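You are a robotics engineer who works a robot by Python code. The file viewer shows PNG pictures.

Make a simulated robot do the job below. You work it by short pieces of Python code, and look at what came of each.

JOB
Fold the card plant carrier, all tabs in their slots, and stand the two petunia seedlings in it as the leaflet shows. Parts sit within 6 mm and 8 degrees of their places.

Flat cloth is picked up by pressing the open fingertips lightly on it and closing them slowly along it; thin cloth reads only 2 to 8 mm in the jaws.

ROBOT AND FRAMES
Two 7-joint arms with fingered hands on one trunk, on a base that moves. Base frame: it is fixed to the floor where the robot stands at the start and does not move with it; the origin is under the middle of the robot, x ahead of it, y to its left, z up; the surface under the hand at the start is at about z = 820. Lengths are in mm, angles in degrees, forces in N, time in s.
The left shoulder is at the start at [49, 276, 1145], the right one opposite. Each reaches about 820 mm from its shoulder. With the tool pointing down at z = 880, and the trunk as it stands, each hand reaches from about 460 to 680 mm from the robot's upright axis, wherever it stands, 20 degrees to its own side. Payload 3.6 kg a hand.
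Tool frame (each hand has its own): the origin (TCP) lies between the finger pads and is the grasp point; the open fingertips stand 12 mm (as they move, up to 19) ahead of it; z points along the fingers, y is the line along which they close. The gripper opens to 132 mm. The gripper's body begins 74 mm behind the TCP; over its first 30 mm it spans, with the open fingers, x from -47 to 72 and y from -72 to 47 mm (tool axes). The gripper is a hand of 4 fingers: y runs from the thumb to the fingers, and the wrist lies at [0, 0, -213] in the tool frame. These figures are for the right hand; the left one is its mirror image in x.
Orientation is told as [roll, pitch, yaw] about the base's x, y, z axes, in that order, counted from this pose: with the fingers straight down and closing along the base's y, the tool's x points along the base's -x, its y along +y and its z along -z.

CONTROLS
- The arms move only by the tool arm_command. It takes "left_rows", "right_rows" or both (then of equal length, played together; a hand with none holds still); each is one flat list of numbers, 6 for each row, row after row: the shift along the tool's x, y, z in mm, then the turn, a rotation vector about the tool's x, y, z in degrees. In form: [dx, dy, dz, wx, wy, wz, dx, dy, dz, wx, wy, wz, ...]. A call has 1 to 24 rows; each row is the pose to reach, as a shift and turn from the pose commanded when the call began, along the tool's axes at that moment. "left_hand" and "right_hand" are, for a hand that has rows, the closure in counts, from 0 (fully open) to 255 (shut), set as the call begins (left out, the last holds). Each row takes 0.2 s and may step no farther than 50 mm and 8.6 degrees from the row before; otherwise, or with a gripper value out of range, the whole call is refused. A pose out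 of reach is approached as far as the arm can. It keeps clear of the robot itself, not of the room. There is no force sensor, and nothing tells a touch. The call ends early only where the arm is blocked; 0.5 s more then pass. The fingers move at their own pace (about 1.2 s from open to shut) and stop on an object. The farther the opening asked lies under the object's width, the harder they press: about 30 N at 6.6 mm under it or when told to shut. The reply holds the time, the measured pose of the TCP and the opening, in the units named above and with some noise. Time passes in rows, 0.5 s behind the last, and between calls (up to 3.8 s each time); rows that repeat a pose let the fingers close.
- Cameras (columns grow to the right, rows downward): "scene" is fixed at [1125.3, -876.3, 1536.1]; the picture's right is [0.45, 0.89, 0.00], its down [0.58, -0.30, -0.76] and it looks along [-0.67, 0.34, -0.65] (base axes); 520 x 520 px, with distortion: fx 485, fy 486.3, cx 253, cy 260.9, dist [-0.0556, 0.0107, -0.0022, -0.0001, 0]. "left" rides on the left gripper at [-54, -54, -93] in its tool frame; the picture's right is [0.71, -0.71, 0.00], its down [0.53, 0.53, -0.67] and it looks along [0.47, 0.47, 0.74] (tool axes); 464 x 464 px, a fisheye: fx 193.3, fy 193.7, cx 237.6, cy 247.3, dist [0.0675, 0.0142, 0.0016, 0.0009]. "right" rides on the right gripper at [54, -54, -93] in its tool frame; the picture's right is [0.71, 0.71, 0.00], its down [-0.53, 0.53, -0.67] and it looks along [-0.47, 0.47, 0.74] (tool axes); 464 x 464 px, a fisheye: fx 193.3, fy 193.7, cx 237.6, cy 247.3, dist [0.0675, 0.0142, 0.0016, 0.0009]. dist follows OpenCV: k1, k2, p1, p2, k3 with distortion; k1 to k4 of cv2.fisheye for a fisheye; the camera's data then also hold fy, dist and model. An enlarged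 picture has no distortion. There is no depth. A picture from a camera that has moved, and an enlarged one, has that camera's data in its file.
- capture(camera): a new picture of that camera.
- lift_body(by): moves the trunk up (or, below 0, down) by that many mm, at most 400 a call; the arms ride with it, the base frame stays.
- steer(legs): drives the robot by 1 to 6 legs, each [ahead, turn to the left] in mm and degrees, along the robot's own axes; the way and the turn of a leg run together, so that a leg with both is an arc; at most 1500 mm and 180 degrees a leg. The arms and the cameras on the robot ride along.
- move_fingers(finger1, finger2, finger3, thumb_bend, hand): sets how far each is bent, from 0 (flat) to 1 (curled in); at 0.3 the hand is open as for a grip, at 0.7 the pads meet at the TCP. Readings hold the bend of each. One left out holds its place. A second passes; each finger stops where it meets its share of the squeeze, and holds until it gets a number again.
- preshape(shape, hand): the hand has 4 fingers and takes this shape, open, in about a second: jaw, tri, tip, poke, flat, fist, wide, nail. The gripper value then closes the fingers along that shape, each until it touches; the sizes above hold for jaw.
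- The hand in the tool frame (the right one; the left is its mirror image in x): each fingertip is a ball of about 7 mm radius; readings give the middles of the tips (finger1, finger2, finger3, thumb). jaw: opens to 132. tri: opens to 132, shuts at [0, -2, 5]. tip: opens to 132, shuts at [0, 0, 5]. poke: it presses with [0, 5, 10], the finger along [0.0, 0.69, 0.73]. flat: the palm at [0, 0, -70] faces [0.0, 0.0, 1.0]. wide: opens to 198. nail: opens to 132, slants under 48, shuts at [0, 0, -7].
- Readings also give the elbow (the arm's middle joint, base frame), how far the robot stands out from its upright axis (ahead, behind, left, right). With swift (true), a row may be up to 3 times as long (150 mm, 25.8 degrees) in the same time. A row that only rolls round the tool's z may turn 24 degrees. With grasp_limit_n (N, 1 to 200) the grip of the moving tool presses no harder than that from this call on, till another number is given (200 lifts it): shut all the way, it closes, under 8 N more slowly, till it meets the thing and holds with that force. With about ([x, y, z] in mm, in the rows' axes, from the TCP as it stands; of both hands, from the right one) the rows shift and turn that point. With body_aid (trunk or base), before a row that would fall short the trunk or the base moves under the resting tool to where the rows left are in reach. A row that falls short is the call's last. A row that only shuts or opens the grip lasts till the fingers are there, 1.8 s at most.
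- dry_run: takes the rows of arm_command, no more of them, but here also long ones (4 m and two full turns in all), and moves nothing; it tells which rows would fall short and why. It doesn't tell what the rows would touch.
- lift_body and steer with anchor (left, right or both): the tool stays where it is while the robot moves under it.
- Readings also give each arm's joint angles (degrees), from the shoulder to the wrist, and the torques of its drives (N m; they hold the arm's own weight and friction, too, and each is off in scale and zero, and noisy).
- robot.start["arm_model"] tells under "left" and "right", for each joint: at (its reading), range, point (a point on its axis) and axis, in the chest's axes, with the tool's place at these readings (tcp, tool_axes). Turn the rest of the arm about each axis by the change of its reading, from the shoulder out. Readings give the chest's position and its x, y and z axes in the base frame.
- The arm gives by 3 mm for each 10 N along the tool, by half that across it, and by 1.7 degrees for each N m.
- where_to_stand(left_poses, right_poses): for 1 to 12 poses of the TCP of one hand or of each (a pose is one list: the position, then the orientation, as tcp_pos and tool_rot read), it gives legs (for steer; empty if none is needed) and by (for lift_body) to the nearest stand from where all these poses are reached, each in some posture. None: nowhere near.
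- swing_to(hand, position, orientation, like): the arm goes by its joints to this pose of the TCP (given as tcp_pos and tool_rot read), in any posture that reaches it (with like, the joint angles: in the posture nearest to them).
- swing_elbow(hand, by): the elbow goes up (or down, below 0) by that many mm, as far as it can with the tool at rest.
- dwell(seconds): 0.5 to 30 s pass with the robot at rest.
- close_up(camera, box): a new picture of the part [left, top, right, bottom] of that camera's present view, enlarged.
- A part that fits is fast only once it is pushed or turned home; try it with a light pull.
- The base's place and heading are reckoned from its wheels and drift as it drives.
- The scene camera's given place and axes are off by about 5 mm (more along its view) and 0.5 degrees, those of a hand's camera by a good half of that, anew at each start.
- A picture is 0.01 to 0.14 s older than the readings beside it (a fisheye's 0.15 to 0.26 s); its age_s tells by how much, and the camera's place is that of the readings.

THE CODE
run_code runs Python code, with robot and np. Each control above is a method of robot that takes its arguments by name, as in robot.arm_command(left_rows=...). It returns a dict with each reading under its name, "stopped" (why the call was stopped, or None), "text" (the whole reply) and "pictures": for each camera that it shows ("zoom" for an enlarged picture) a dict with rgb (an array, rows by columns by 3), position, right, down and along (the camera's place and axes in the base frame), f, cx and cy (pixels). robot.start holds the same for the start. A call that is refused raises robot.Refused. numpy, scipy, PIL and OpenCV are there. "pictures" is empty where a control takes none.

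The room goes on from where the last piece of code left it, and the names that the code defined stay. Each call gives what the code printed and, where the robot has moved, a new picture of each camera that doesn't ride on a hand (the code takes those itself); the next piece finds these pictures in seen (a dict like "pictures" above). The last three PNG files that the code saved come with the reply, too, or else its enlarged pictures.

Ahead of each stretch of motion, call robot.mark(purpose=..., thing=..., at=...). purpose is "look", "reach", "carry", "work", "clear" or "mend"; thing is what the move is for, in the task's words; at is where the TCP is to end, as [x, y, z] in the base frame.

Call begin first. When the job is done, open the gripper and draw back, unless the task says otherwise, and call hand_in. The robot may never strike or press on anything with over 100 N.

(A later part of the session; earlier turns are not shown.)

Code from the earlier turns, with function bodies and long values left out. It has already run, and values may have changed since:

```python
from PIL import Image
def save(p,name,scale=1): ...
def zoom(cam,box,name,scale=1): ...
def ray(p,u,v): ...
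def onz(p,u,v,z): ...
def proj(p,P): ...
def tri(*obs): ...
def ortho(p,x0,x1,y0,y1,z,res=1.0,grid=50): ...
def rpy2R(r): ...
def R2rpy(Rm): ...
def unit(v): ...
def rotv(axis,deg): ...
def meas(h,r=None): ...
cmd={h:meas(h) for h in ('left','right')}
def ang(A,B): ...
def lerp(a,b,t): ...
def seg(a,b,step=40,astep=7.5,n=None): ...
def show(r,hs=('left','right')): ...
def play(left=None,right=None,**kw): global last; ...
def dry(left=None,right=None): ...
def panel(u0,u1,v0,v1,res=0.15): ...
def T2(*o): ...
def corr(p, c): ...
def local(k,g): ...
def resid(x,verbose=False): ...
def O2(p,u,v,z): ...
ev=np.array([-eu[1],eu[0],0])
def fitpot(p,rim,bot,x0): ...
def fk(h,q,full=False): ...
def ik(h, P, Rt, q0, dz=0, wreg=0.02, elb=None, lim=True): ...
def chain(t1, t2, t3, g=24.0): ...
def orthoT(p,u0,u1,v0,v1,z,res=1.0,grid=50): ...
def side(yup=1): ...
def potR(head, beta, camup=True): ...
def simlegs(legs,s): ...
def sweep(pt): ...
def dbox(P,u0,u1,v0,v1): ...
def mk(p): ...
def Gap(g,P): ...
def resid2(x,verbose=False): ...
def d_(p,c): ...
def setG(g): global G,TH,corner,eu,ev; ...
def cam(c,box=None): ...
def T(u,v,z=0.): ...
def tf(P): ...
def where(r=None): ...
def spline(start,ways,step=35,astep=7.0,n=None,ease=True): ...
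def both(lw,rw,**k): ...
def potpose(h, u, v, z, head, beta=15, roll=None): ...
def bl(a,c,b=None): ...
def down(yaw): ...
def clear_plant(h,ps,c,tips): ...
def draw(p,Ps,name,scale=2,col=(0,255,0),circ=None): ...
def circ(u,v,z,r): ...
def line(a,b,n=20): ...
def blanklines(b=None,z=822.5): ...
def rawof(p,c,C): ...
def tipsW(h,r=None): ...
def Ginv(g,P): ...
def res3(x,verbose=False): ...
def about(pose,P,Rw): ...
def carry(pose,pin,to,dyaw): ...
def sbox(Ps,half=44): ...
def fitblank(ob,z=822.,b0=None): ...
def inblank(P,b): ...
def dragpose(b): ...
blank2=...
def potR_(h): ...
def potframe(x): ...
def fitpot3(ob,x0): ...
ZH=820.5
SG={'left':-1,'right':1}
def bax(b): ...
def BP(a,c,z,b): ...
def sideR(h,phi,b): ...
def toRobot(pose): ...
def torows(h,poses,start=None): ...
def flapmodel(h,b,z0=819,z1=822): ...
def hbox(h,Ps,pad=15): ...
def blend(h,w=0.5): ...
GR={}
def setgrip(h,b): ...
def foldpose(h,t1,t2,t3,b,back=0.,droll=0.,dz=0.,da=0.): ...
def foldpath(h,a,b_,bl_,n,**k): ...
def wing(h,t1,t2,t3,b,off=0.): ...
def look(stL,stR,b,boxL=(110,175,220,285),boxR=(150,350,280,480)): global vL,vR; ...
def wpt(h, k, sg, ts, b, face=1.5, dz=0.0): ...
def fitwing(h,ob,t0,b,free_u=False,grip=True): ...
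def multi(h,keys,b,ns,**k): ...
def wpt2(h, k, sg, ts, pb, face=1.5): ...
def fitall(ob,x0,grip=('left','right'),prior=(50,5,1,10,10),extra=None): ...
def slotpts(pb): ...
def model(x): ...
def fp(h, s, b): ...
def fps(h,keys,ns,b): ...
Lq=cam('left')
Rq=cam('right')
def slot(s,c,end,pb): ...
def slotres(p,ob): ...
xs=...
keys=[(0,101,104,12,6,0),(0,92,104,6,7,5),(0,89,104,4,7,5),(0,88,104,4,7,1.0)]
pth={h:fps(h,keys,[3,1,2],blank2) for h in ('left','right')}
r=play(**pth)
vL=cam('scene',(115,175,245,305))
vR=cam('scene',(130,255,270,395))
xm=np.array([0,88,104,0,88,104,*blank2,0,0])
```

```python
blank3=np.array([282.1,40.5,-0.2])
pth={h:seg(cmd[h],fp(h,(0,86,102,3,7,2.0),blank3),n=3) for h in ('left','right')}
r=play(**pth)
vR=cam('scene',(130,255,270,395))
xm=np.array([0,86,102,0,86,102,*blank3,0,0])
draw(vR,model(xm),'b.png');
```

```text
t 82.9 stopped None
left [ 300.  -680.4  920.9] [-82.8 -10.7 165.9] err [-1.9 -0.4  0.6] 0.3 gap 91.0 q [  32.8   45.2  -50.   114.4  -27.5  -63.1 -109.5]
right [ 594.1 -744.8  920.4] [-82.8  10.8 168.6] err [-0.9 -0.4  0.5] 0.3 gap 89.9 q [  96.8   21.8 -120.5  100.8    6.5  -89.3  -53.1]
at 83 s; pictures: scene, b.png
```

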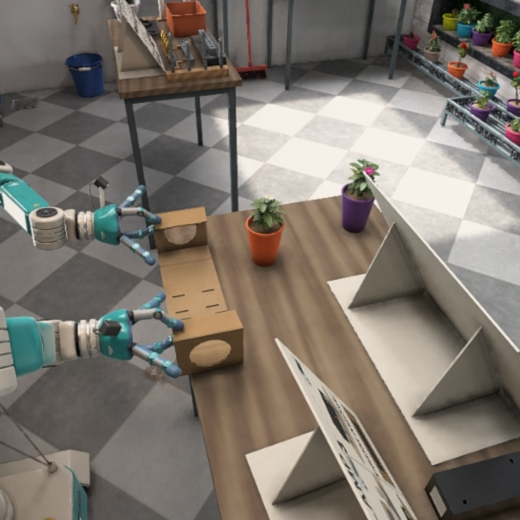

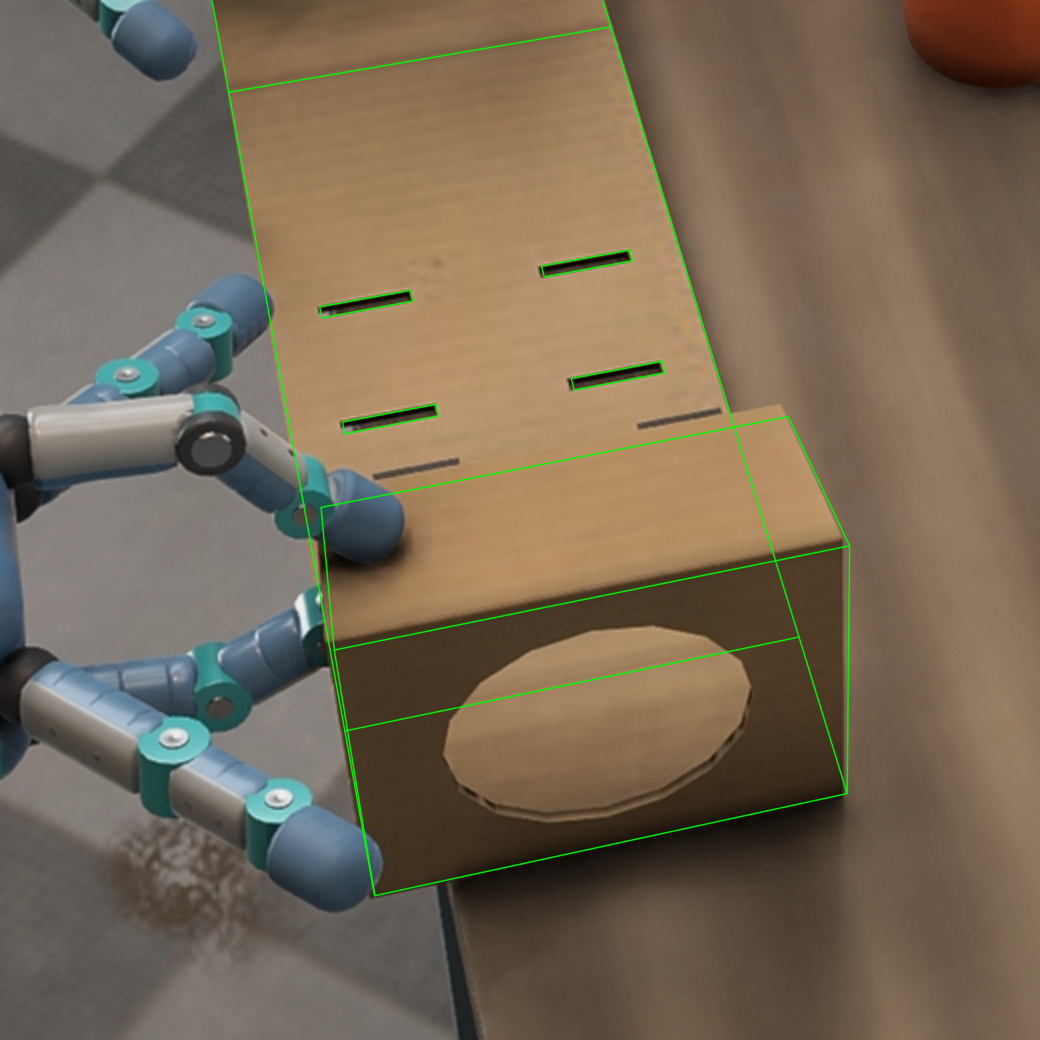

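```python
blend('right')
tg=(cmd['right'][0]-45*ev+[0,0,4],cmd['right'][1])
robot.mark(purpose='clear',thing='right flap of the card blank',at=[float(x) for x in tg[0]])
r=robot.move_fingers(finger2=0.56,thumb_bend=0.52,hand='right'); last=r; print(r['right_fingertips'])
r=play(right=spline(cmd['right'],[tg],step=22))
vL=cam('scene',(115,175,245,305)); vR=cam('scene',(140,260,280,400))
draw(vL,model(xm),'a.png'); draw(vR,model(xm),'b.png')
Lq=cam('left'); Rq=cam('right')
Image.fromarray(np.hstack([draw(Lq,model(xm),None),draw(Rq,model(xm),None)])).save('c.png')
```

```text
[[102.7, 0.2, -16.4], [0.0, 28.9, 5.1], [-100.0, -0.1, -14.5], [-0.1, -34.8, 4.7]]
t 85.3 stopped None
right [ 586.8 -789.1  925.9] [-82.9  10.7 168.7] err [ 1.8 -0.5  1.8] 0.2 gap 96.4 q [  97.5   21.4 -120.7  109.7    7.2  -98.1  -51.7]
at 85 s; pictures: scene, a.png, b.png, c.png
```

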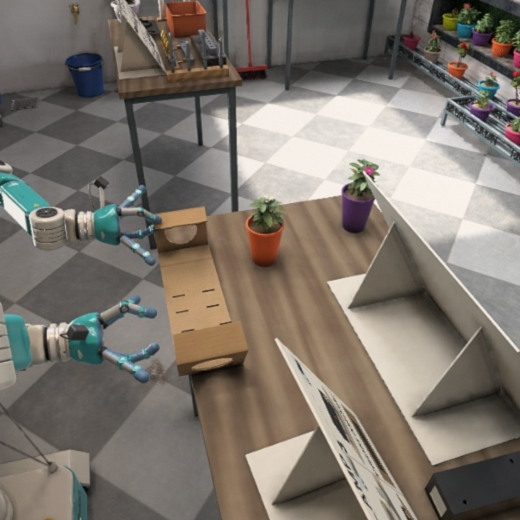

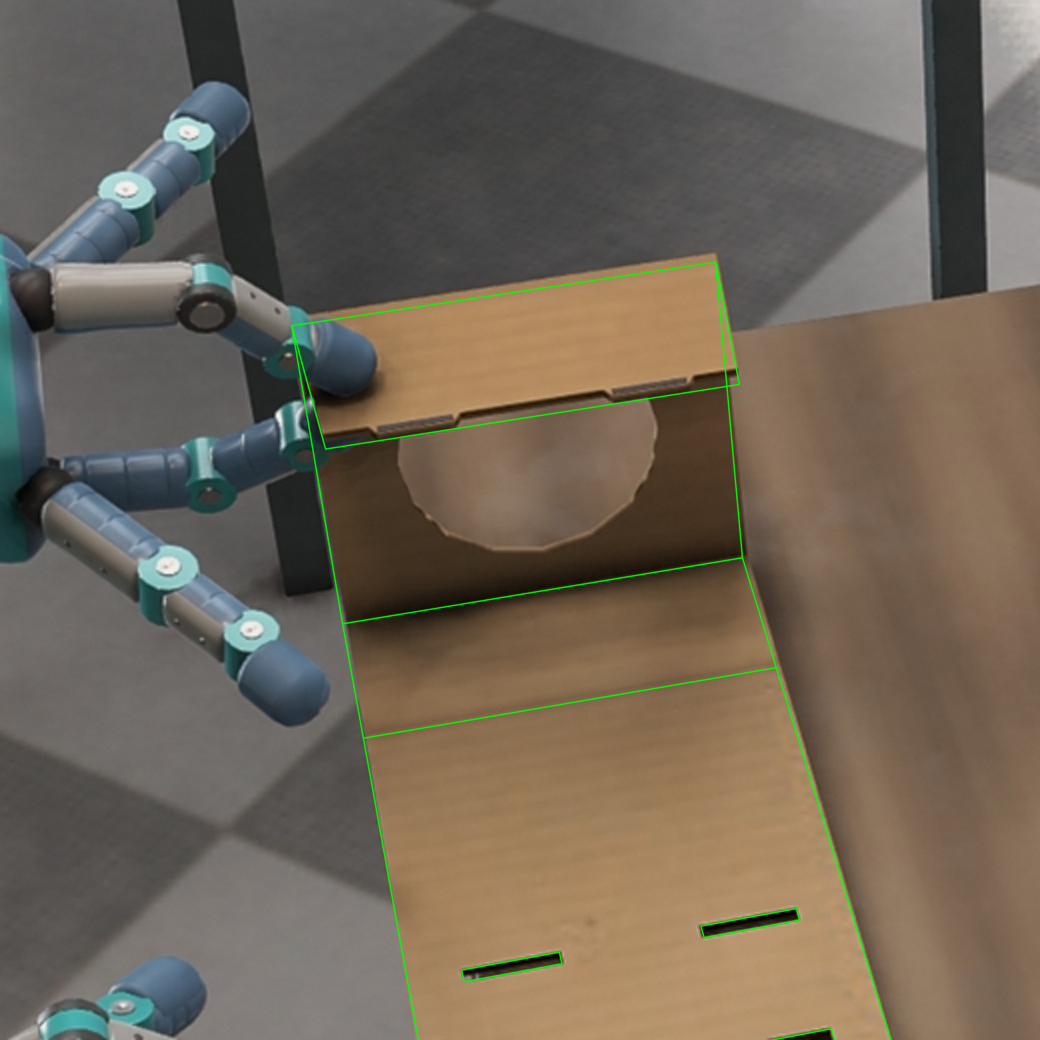

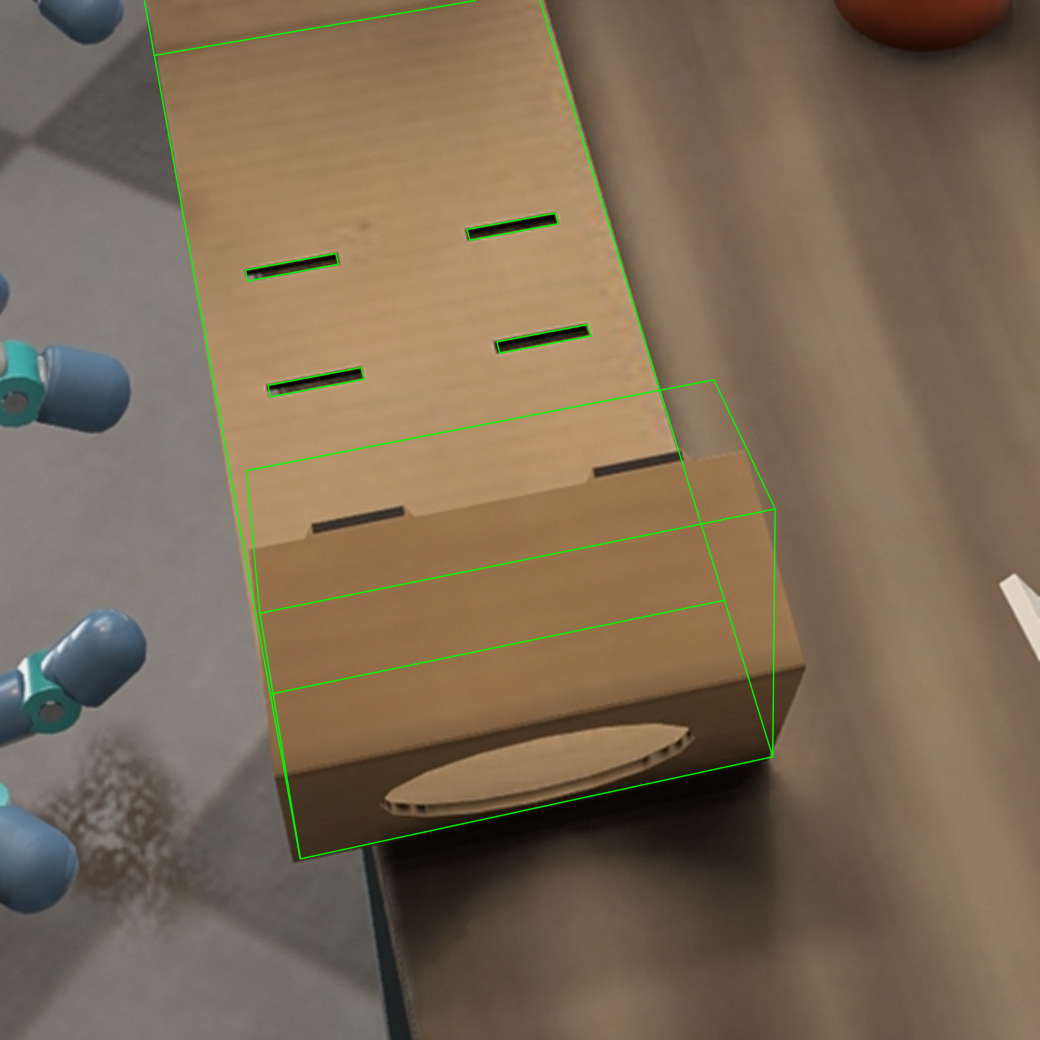

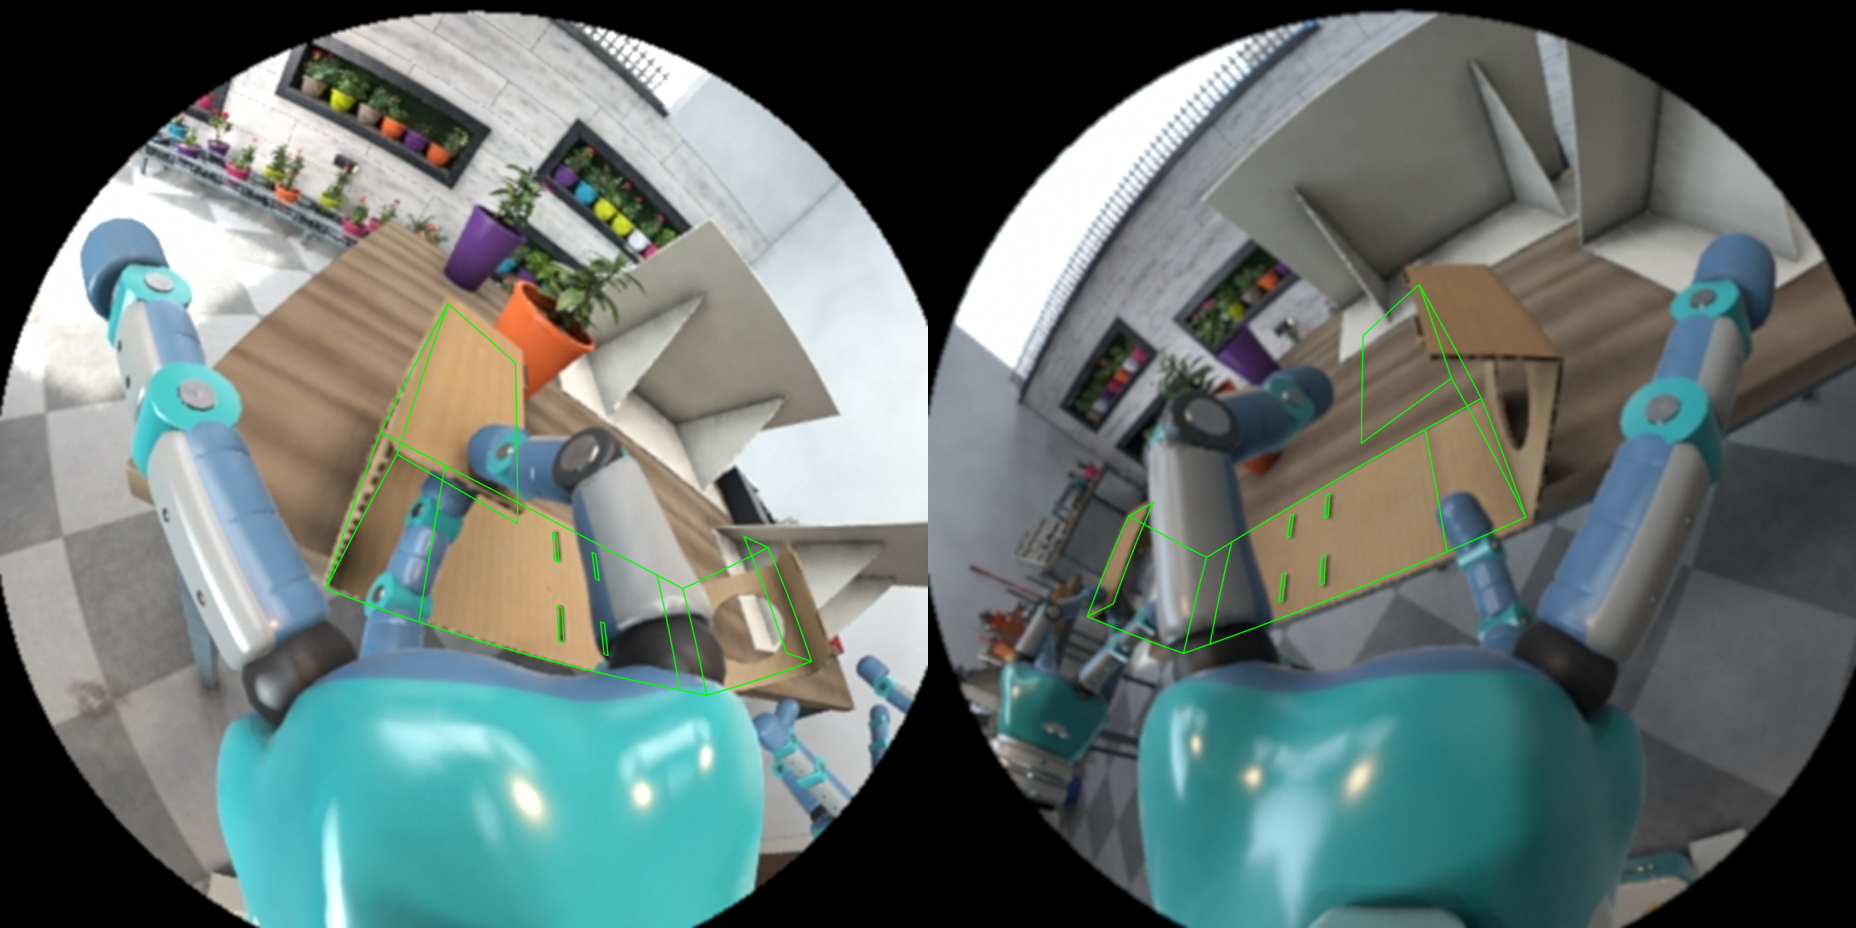

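```python
xs=fitall([(vL,'left',1,-1,1.5,364,733),(vL,'left',1,1,1.5,776,663),(vL,'left',2,-1,1.5,344,618),(vL,'left',2,1,1.5,745,553),(vL,'left',3,1,-1.5,716,254),(vL,'left',4,-1,-1.5,321,433),(vL,'left',4,1,-1.5,737,367),
 (vR,'right',2,-1,-1.5,294,863),(vR,'right',2,1,-1.5,772,758),(vR,'right',3,-1,-1.5,275,775),(vR,'right',3,1,-1.5,804,664),(vR,'right',4,-1,-1.5,249,549),(vR,'right',4,1,-1.5,745,451)],[0,86,102,0,65,80,*blank3,0,0],grip=('left',),prior=(50,5,1,0.5,0.3),
 extra=slotres(vR,[(-1,-1,1,246,275),(-1,1,1,557,217),(1,-1,1,266,391),(1,1,1,590,329)]))
blank3=xs[6:9].copy(); print(chain(*xs[3:6]))
def pressR(h,pitch,yaw,roll,b):
    e1,e2=bax(b); return rotv([0,0,1],yaw)@rotv(e1,-pitch)@sideR(h,roll,b)
def tipsLow(Rm): return min((Rm@np.array(t))[2] for t in ([7,0,5],[0,7,5],[-7,0,5],[0,-7,5]))-7
Rpr=pressR('right',55,8,225,blank3)
def presspose(a,c,z,Rm,b): return BP(a,c,z-tipsLow(Rm),b),Rm
pp_=presspose(82,5,822,Rpr,blank3); print(pp_[0],tf(pp_[0]))
hv_=(pp_[0]+[0,0,14],Rpr)
w1=(BP(112,-105,935,blank3),lerp(cmd['right'],hv_,0.45)[1]); w2=(BP(84,-45,885,blank3),lerp(cmd['right'],hv_,0.9)[1])
pthR=spline(cmd['right'],[w1,w2,hv_],step=28,astep=7); print(len(pthR)); dry(right=pthR)
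```

```text
left [ 1.4 85.1 97.3] 183.8 right [ 1.5 62.7 89.9] 154.1 base u,v,yaw,tilt,dz [282.   40.2  -0.6   0.5   0. ]
res [ 0.   0.1  0.4 -0.2  0.1  0.3  0.  -0.2 -0.3 -0.2  0.2 -0.1  0.2 -0.   0.  -0.3 -1.1  0.4  0.3  0.   0.6 -0.2  0.4 -0.  -0.1 -0.1  0.4  0.4 -0.5 -0.  -0.1
 -0.4  0.9  0.   0.  -0.  -0.1]
(array([171.7,   1.3]), array([215. ,  90.8]), array([193.4, 101.2]), array([171.8, 111.7]))
[ 540.3 -676.5  835.9] [364.   44.4 835.9]
12
every row is in reach
right fingertips at the last pose, as now bent (base frame): [[618.0, -632.0, 905.0], [561.0, -692.0, 834.0], [465.0, -736.0, 821.0], [517.0, -650.0, 861.0]]
at 85 s; pictures: scene
```

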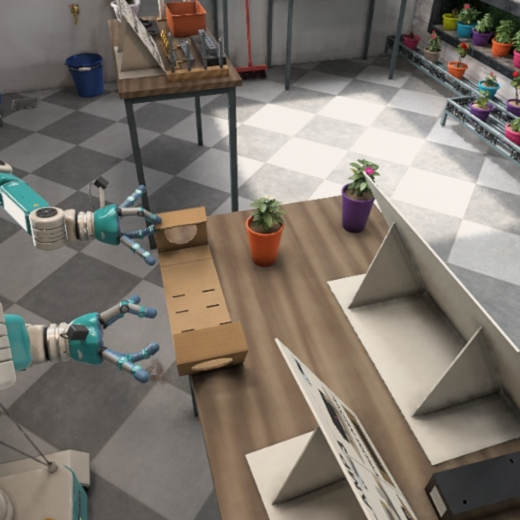

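```python
blend('right')
pp_=presspose(96,5,822,Rpr,blank3); hv_=(pp_[0]+[0,0,8],Rpr)
w1=(BP(118,-100,935,blank3),lerp(cmd['right'],hv_,0.45)[1]); w2=(BP(98,-35,880,blank3),lerp(cmd['right'],hv_,0.92)[1])
pthR=spline(cmd['right'],[w1,w2,hv_],step=28,astep=7)
robot.mark(purpose='reach',thing='base of the card blank',at=[float(x) for x in pp_[0]])
r=play(right=pthR,right_hand=255)
print(r['right_shape'],r['right_fingertips'],[inblank(p,blank3) for p in tipsW('right')],r['right_joint torques'])
vR=cam('scene',(140,260,280,400)); draw(vR,model(xs)+[p[None] for p in tipsW('right')],'b.png')
Lq=cam('left'); Rq=cam('right')
Image.fromarray(np.hstack([draw(Lq,model(xs),None),draw(Rq,model(xs),None)])).save('c.png')
```

```text
t 87.9 stopped None
right [ 554.  -677.8  843.2] [ -26.3   23.8 -145.5] err [ 0.   1.9 -0.7] 0.1 gap 46.1 q [ 103.1   13.3 -121.9   64.3   81.2  -35.4 -144.7]
wide [[66.3, -0.1, 5.1], [0.7, 5.1, 7.3], [-103.9, -0.4, -16.4], [0.2, -4.5, 6.1]] [array([136.2,  54.4, 865.8]), array([ 99.4,   9. , 835.4]), array([ 32.2, -72.2, 814.9]), array([ 91.7,  12.5, 840.1])] [14.47, 5.88, 2.93, -2.98, -0.23, 0.16, 0.03]
at 90 s; pictures: scene, b.png, c.png
```

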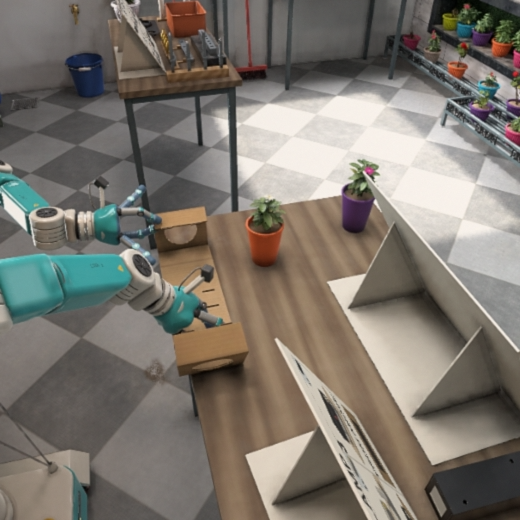

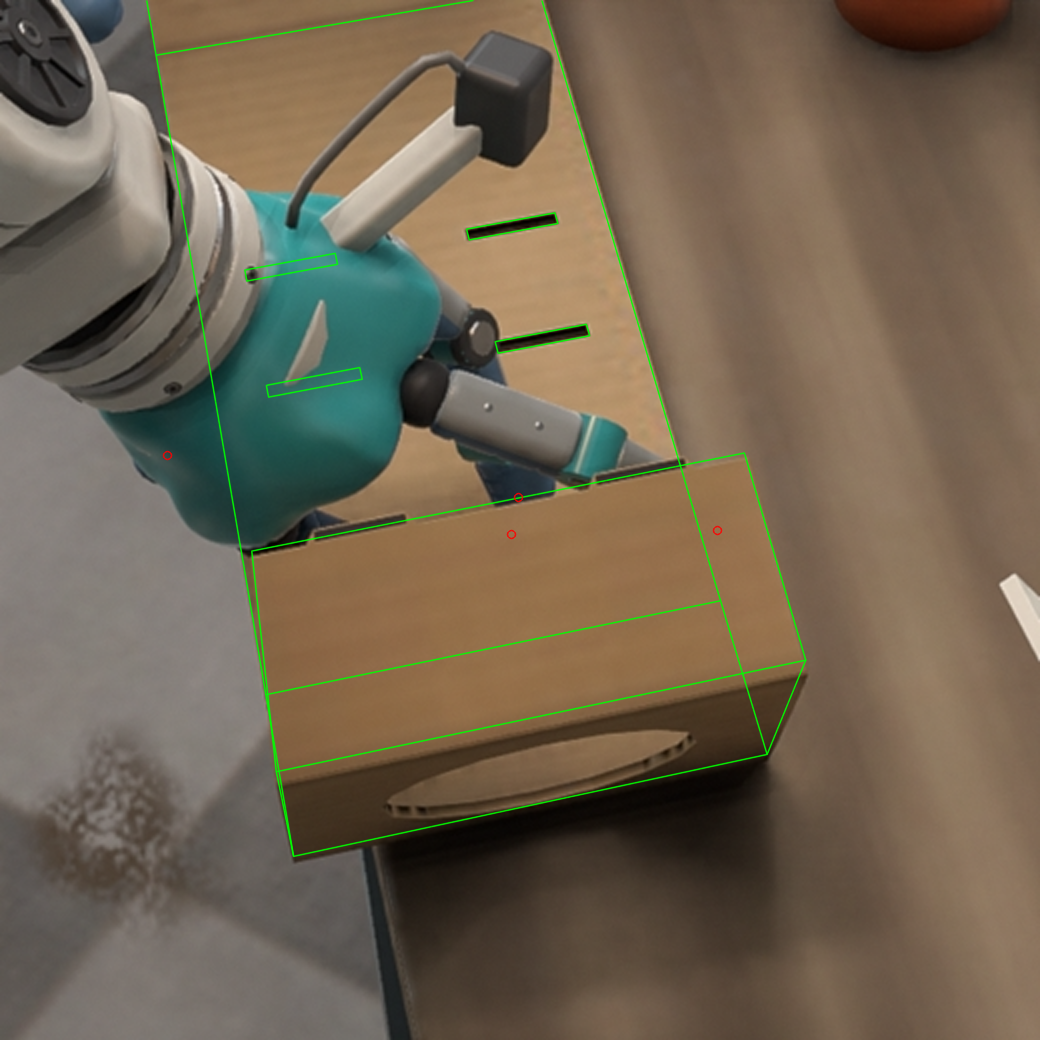

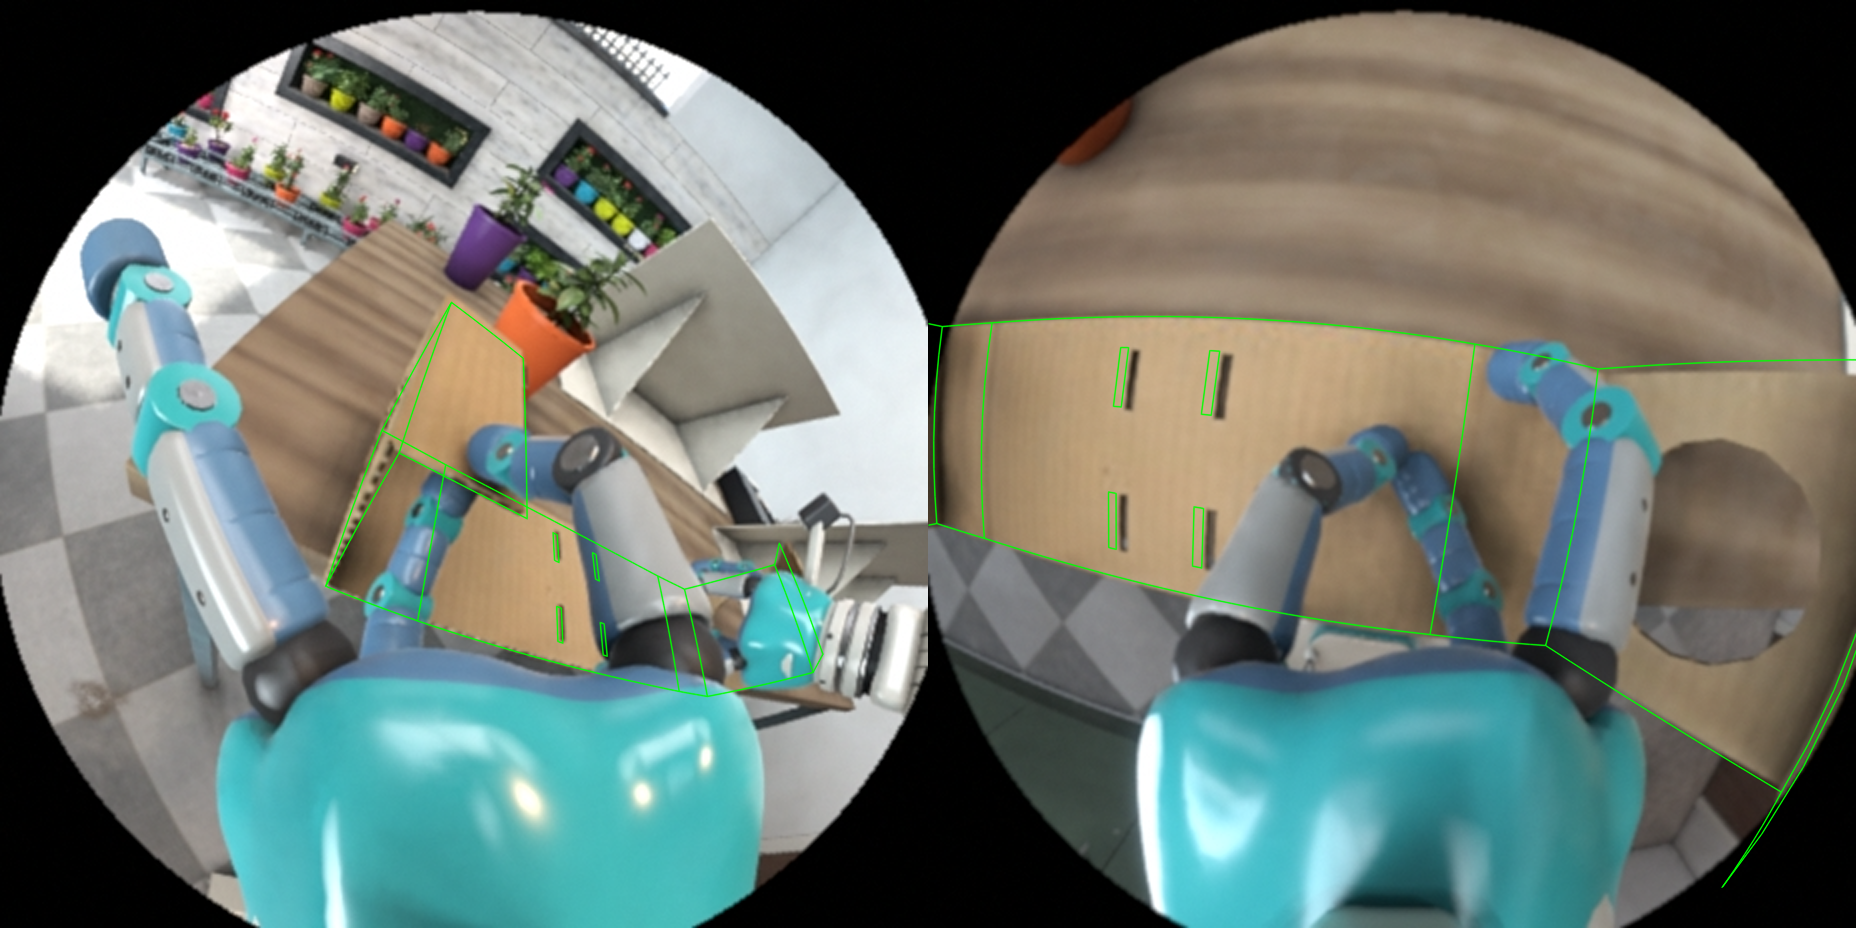

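```python
blend('right'); e1,e2=bax(blank3)
z2=tipsW('right')[1][2]; print(z2)
tg=(cmd['right'][0]+10*e1+[0,0,829-z2-3.5],cmd['right'][1])
robot.mark(purpose='work',thing='base of the card blank',at=[float(x) for x in tg[0]])
r=play(right=spline(cmd['right'],[(cmd['right'][0]+10*e1+[0,0,-3],cmd['right'][1]),tg],step=8))
print(r['right_fingertips'],[inblank(p,blank3) for p in tipsW('right')],r['right_joint torques'])
keys=[(0,86,102,3,7,2.0),(25,90,92,6,6,0),(80,90,90,5,4,0)]
print(ang(cmd['left'][1],fp('left',keys[0],blank3)[1]),cmd['left'][0]-fp('left',keys[0],blank3)[0])
pthL=fps('left',keys,[5,10],blank3); dry(left=pthL+[fp('left',(90,90,90,5,4,-2),blank3)])
```

```text
835.4271639685348
t 91.4 stopped None
right [ 563.9 -680.8  837.2] [ -26.5   24.  -145.7] err [0.2 0.2 3.6] 0.2 gap 28.7 q [ 102.4   14.4 -122.7   65.5   78.9  -34.4 -143. ]
[[14.7, -0.1, 6.1], [-0.3, 3.8, 5.9], [-103.9, -0.4, -16.4], [-0.2, -5.1, 6.4]] [array([114.5,  19.5, 838.2]), array([108.3,   7.5, 830.7]), array([ 42.4, -72.7, 808.5]), array([101.3,  12. , 834. ])] [11.95, 4.15, 2.78, -2.31, 0.04, 0.21, -0.02]
0.38428217546052834 [ 0.3 -0.8  0. ]
every row is in reach
left fingertips at the last pose, as now bent (base frame): [[433.0, -722.0, 945.0], [421.0, -703.0, 840.0], [412.0, -731.0, 738.0], [431.0, -707.0, 840.0]]
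at 92 s; pictures: scene
```

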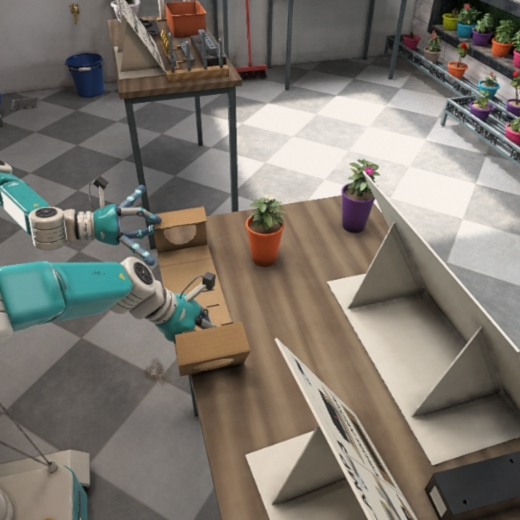

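```python
r=robot.move_fingers(finger3=0.0,hand='right'); last=r; print(r['right_fingertips'],[inblank(p,blank3) for p in tipsW('right')])
assert r['right_fingertips'][2][0]<-97
pthL=fps('left',[(0,86,102,3,7,2.0),(25,90,92,6,6,0),(80,90,90,5,4,0)],[5,10],blank3)
robot.mark(purpose='work',thing='left wall and tabs of the card carrier',at=[float(x) for x in pthL[-1][0]])
r=play(left=pthL); print(r['left_fingertips'],r['left_joint torques'],r['left_elbow']); show(r,['right'])
xm=np.r_[80,90,90,xs[3:]]
vL=cam('scene',(140,215,250,325)); draw(vL,model(xm),'a.png')
Lq=cam('left'); Rq=cam('right')
draw(Lq,model(xm),'l.png'); draw(Rq,model(xm),'r.png');
```

```text
[[8.5, 0.2, 7.3], [0.6, 1.7, 4.5], [-99.0, -0.1, -12.9], [0.3, -5.9, 6.8]] [array([110.7,  16. , 834.2]), array([107.2,   8.4, 832.7]), array([ 45.5, -67.6, 807.3]), array([100.9,  13.1, 833.8])]
t 98.1 stopped None
left [ 420.4 -707.5  860.9] [-50.2 -83.7 127.4] err [-2.8 -0.3  1.2] 0.2 gap 91.1 q [  52.    29.4  -80.4   95.7  -34.1  -79.  -161.9]
[[-103.7, 0.0, -18.3], [0.1, 8.3, 6.4], [103.8, 0.1, -17.9], [-0.2, -4.8, 4.5]] [10.26, 2.21, 5.67, 1.27, -0.46, 0.22, -0.02] [94.2, -926.6, 962.1]
t 98.1 stopped None
right [ 564.3 -680.2  835.5] [ -26.5   24.  -145.7] err [0.6 0.8 1.9] 0.2 gap 0.0 q [ 102.3   14.4 -122.7   65.5   78.7  -34.3 -142.8]
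at 98 s; pictures: scene, a.png, l.png, r.png
```

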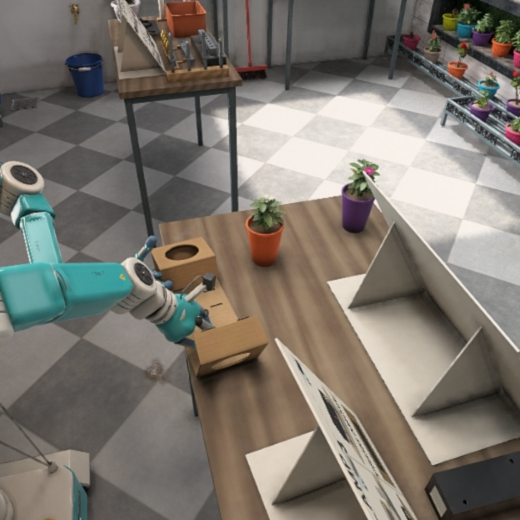

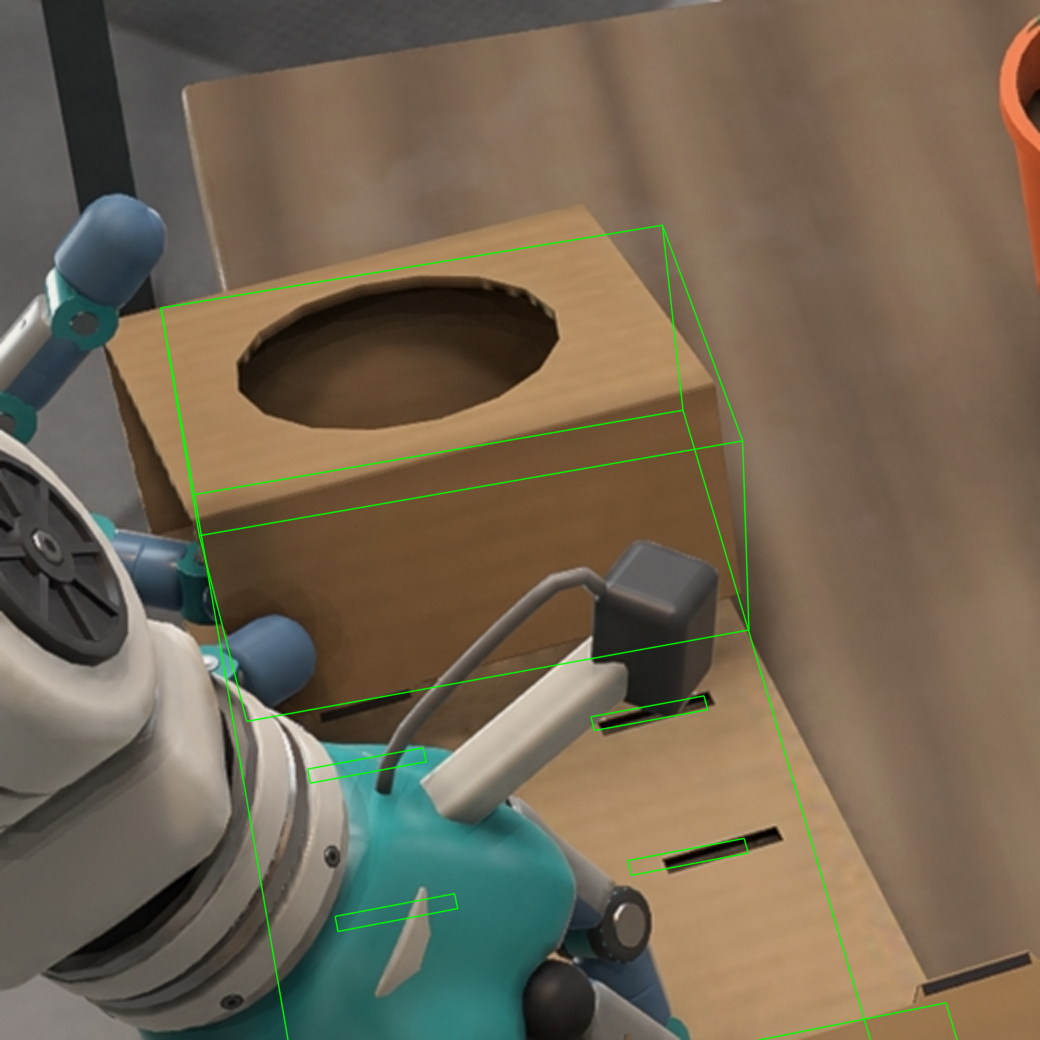

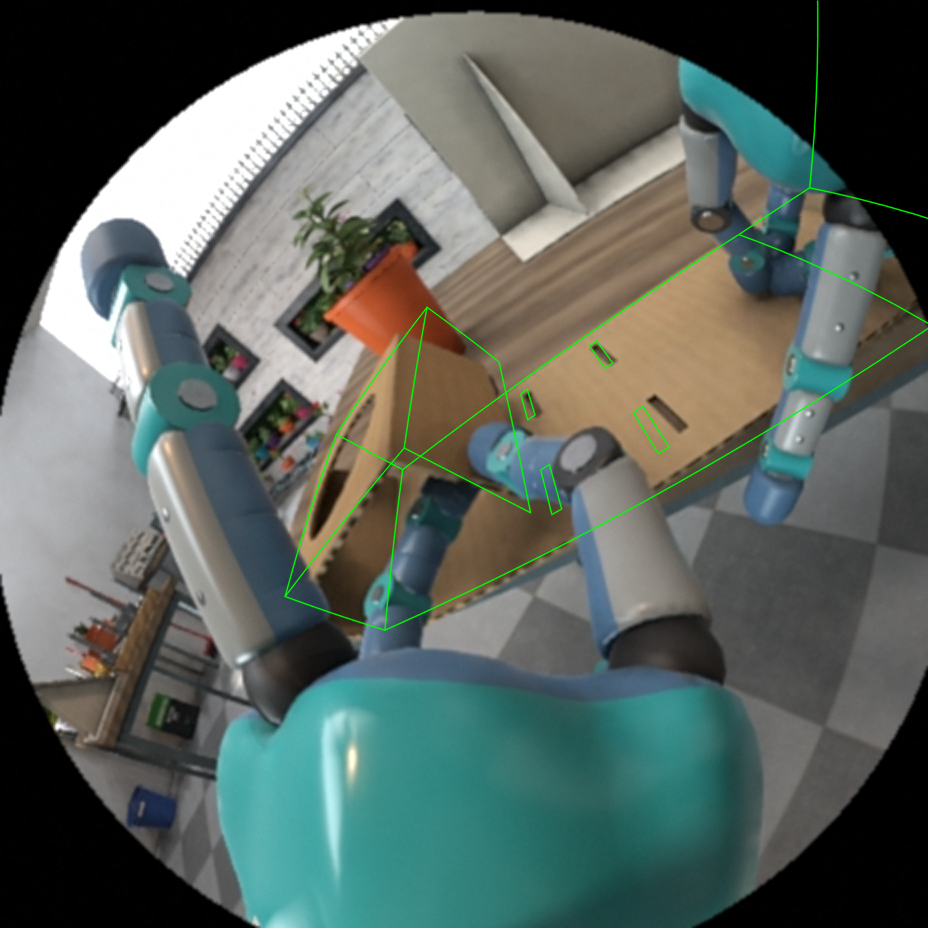

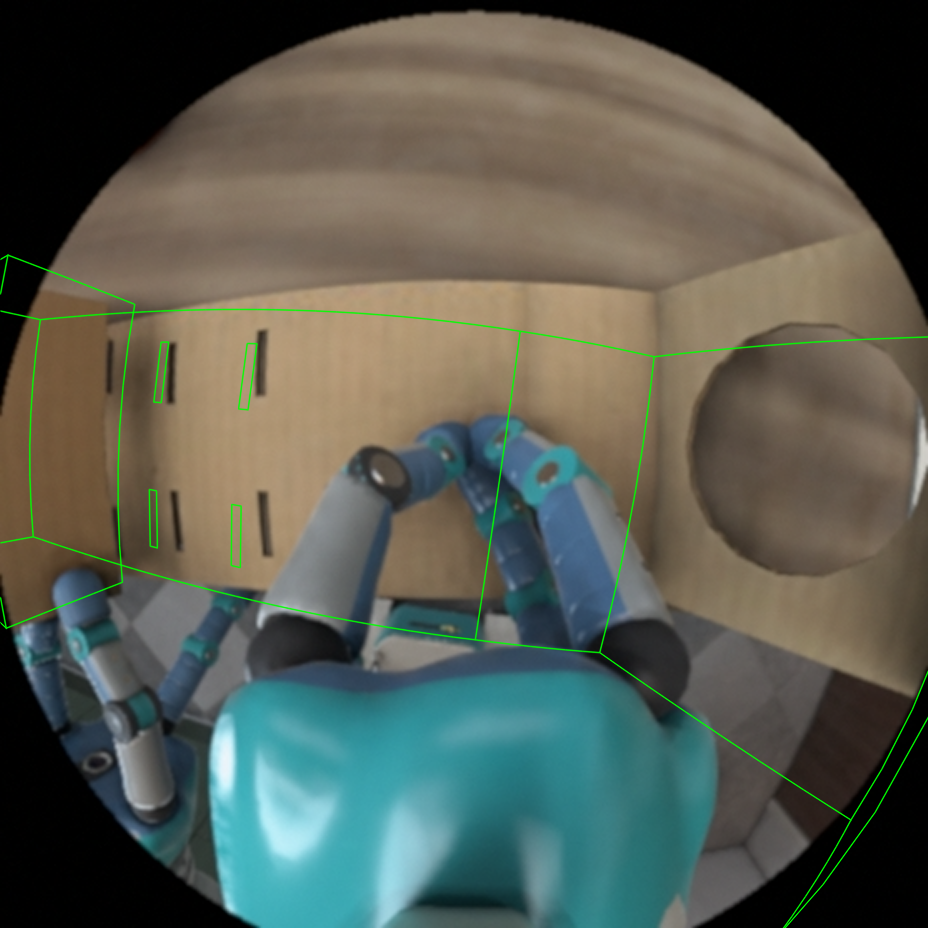

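```python
rz=cam('right',[20,140,150,300]); save(rz,'a.png',2); print(rz['f'])
v2=cam('scene',(175,270,285,380)); save(v2,'b.png',2)
lz=cam('left',[190,150,350,270]); save(lz,'c.png',2)
print(last['right_fingertips'],[tf(p) for p in tipsW('right')],last['right_joint torques'])
```

```text
181.2
[[8.5, 0.2, 7.3], [0.6, 1.7, 4.5], [-99.0, -0.1, -12.9], [0.3, -5.9, 6.8]] [array([393.2,  55.6, 832.9]), array([389.6,  48. , 831.4]), array([327. , -27.1, 805.8]), array([383.4,  52.8, 832.5])] [12.52, 4.17, 3.01, -2.69, 0.07, 0.14, 0.0]
at 98 s; pictures: a.png, b.png, c.png
```

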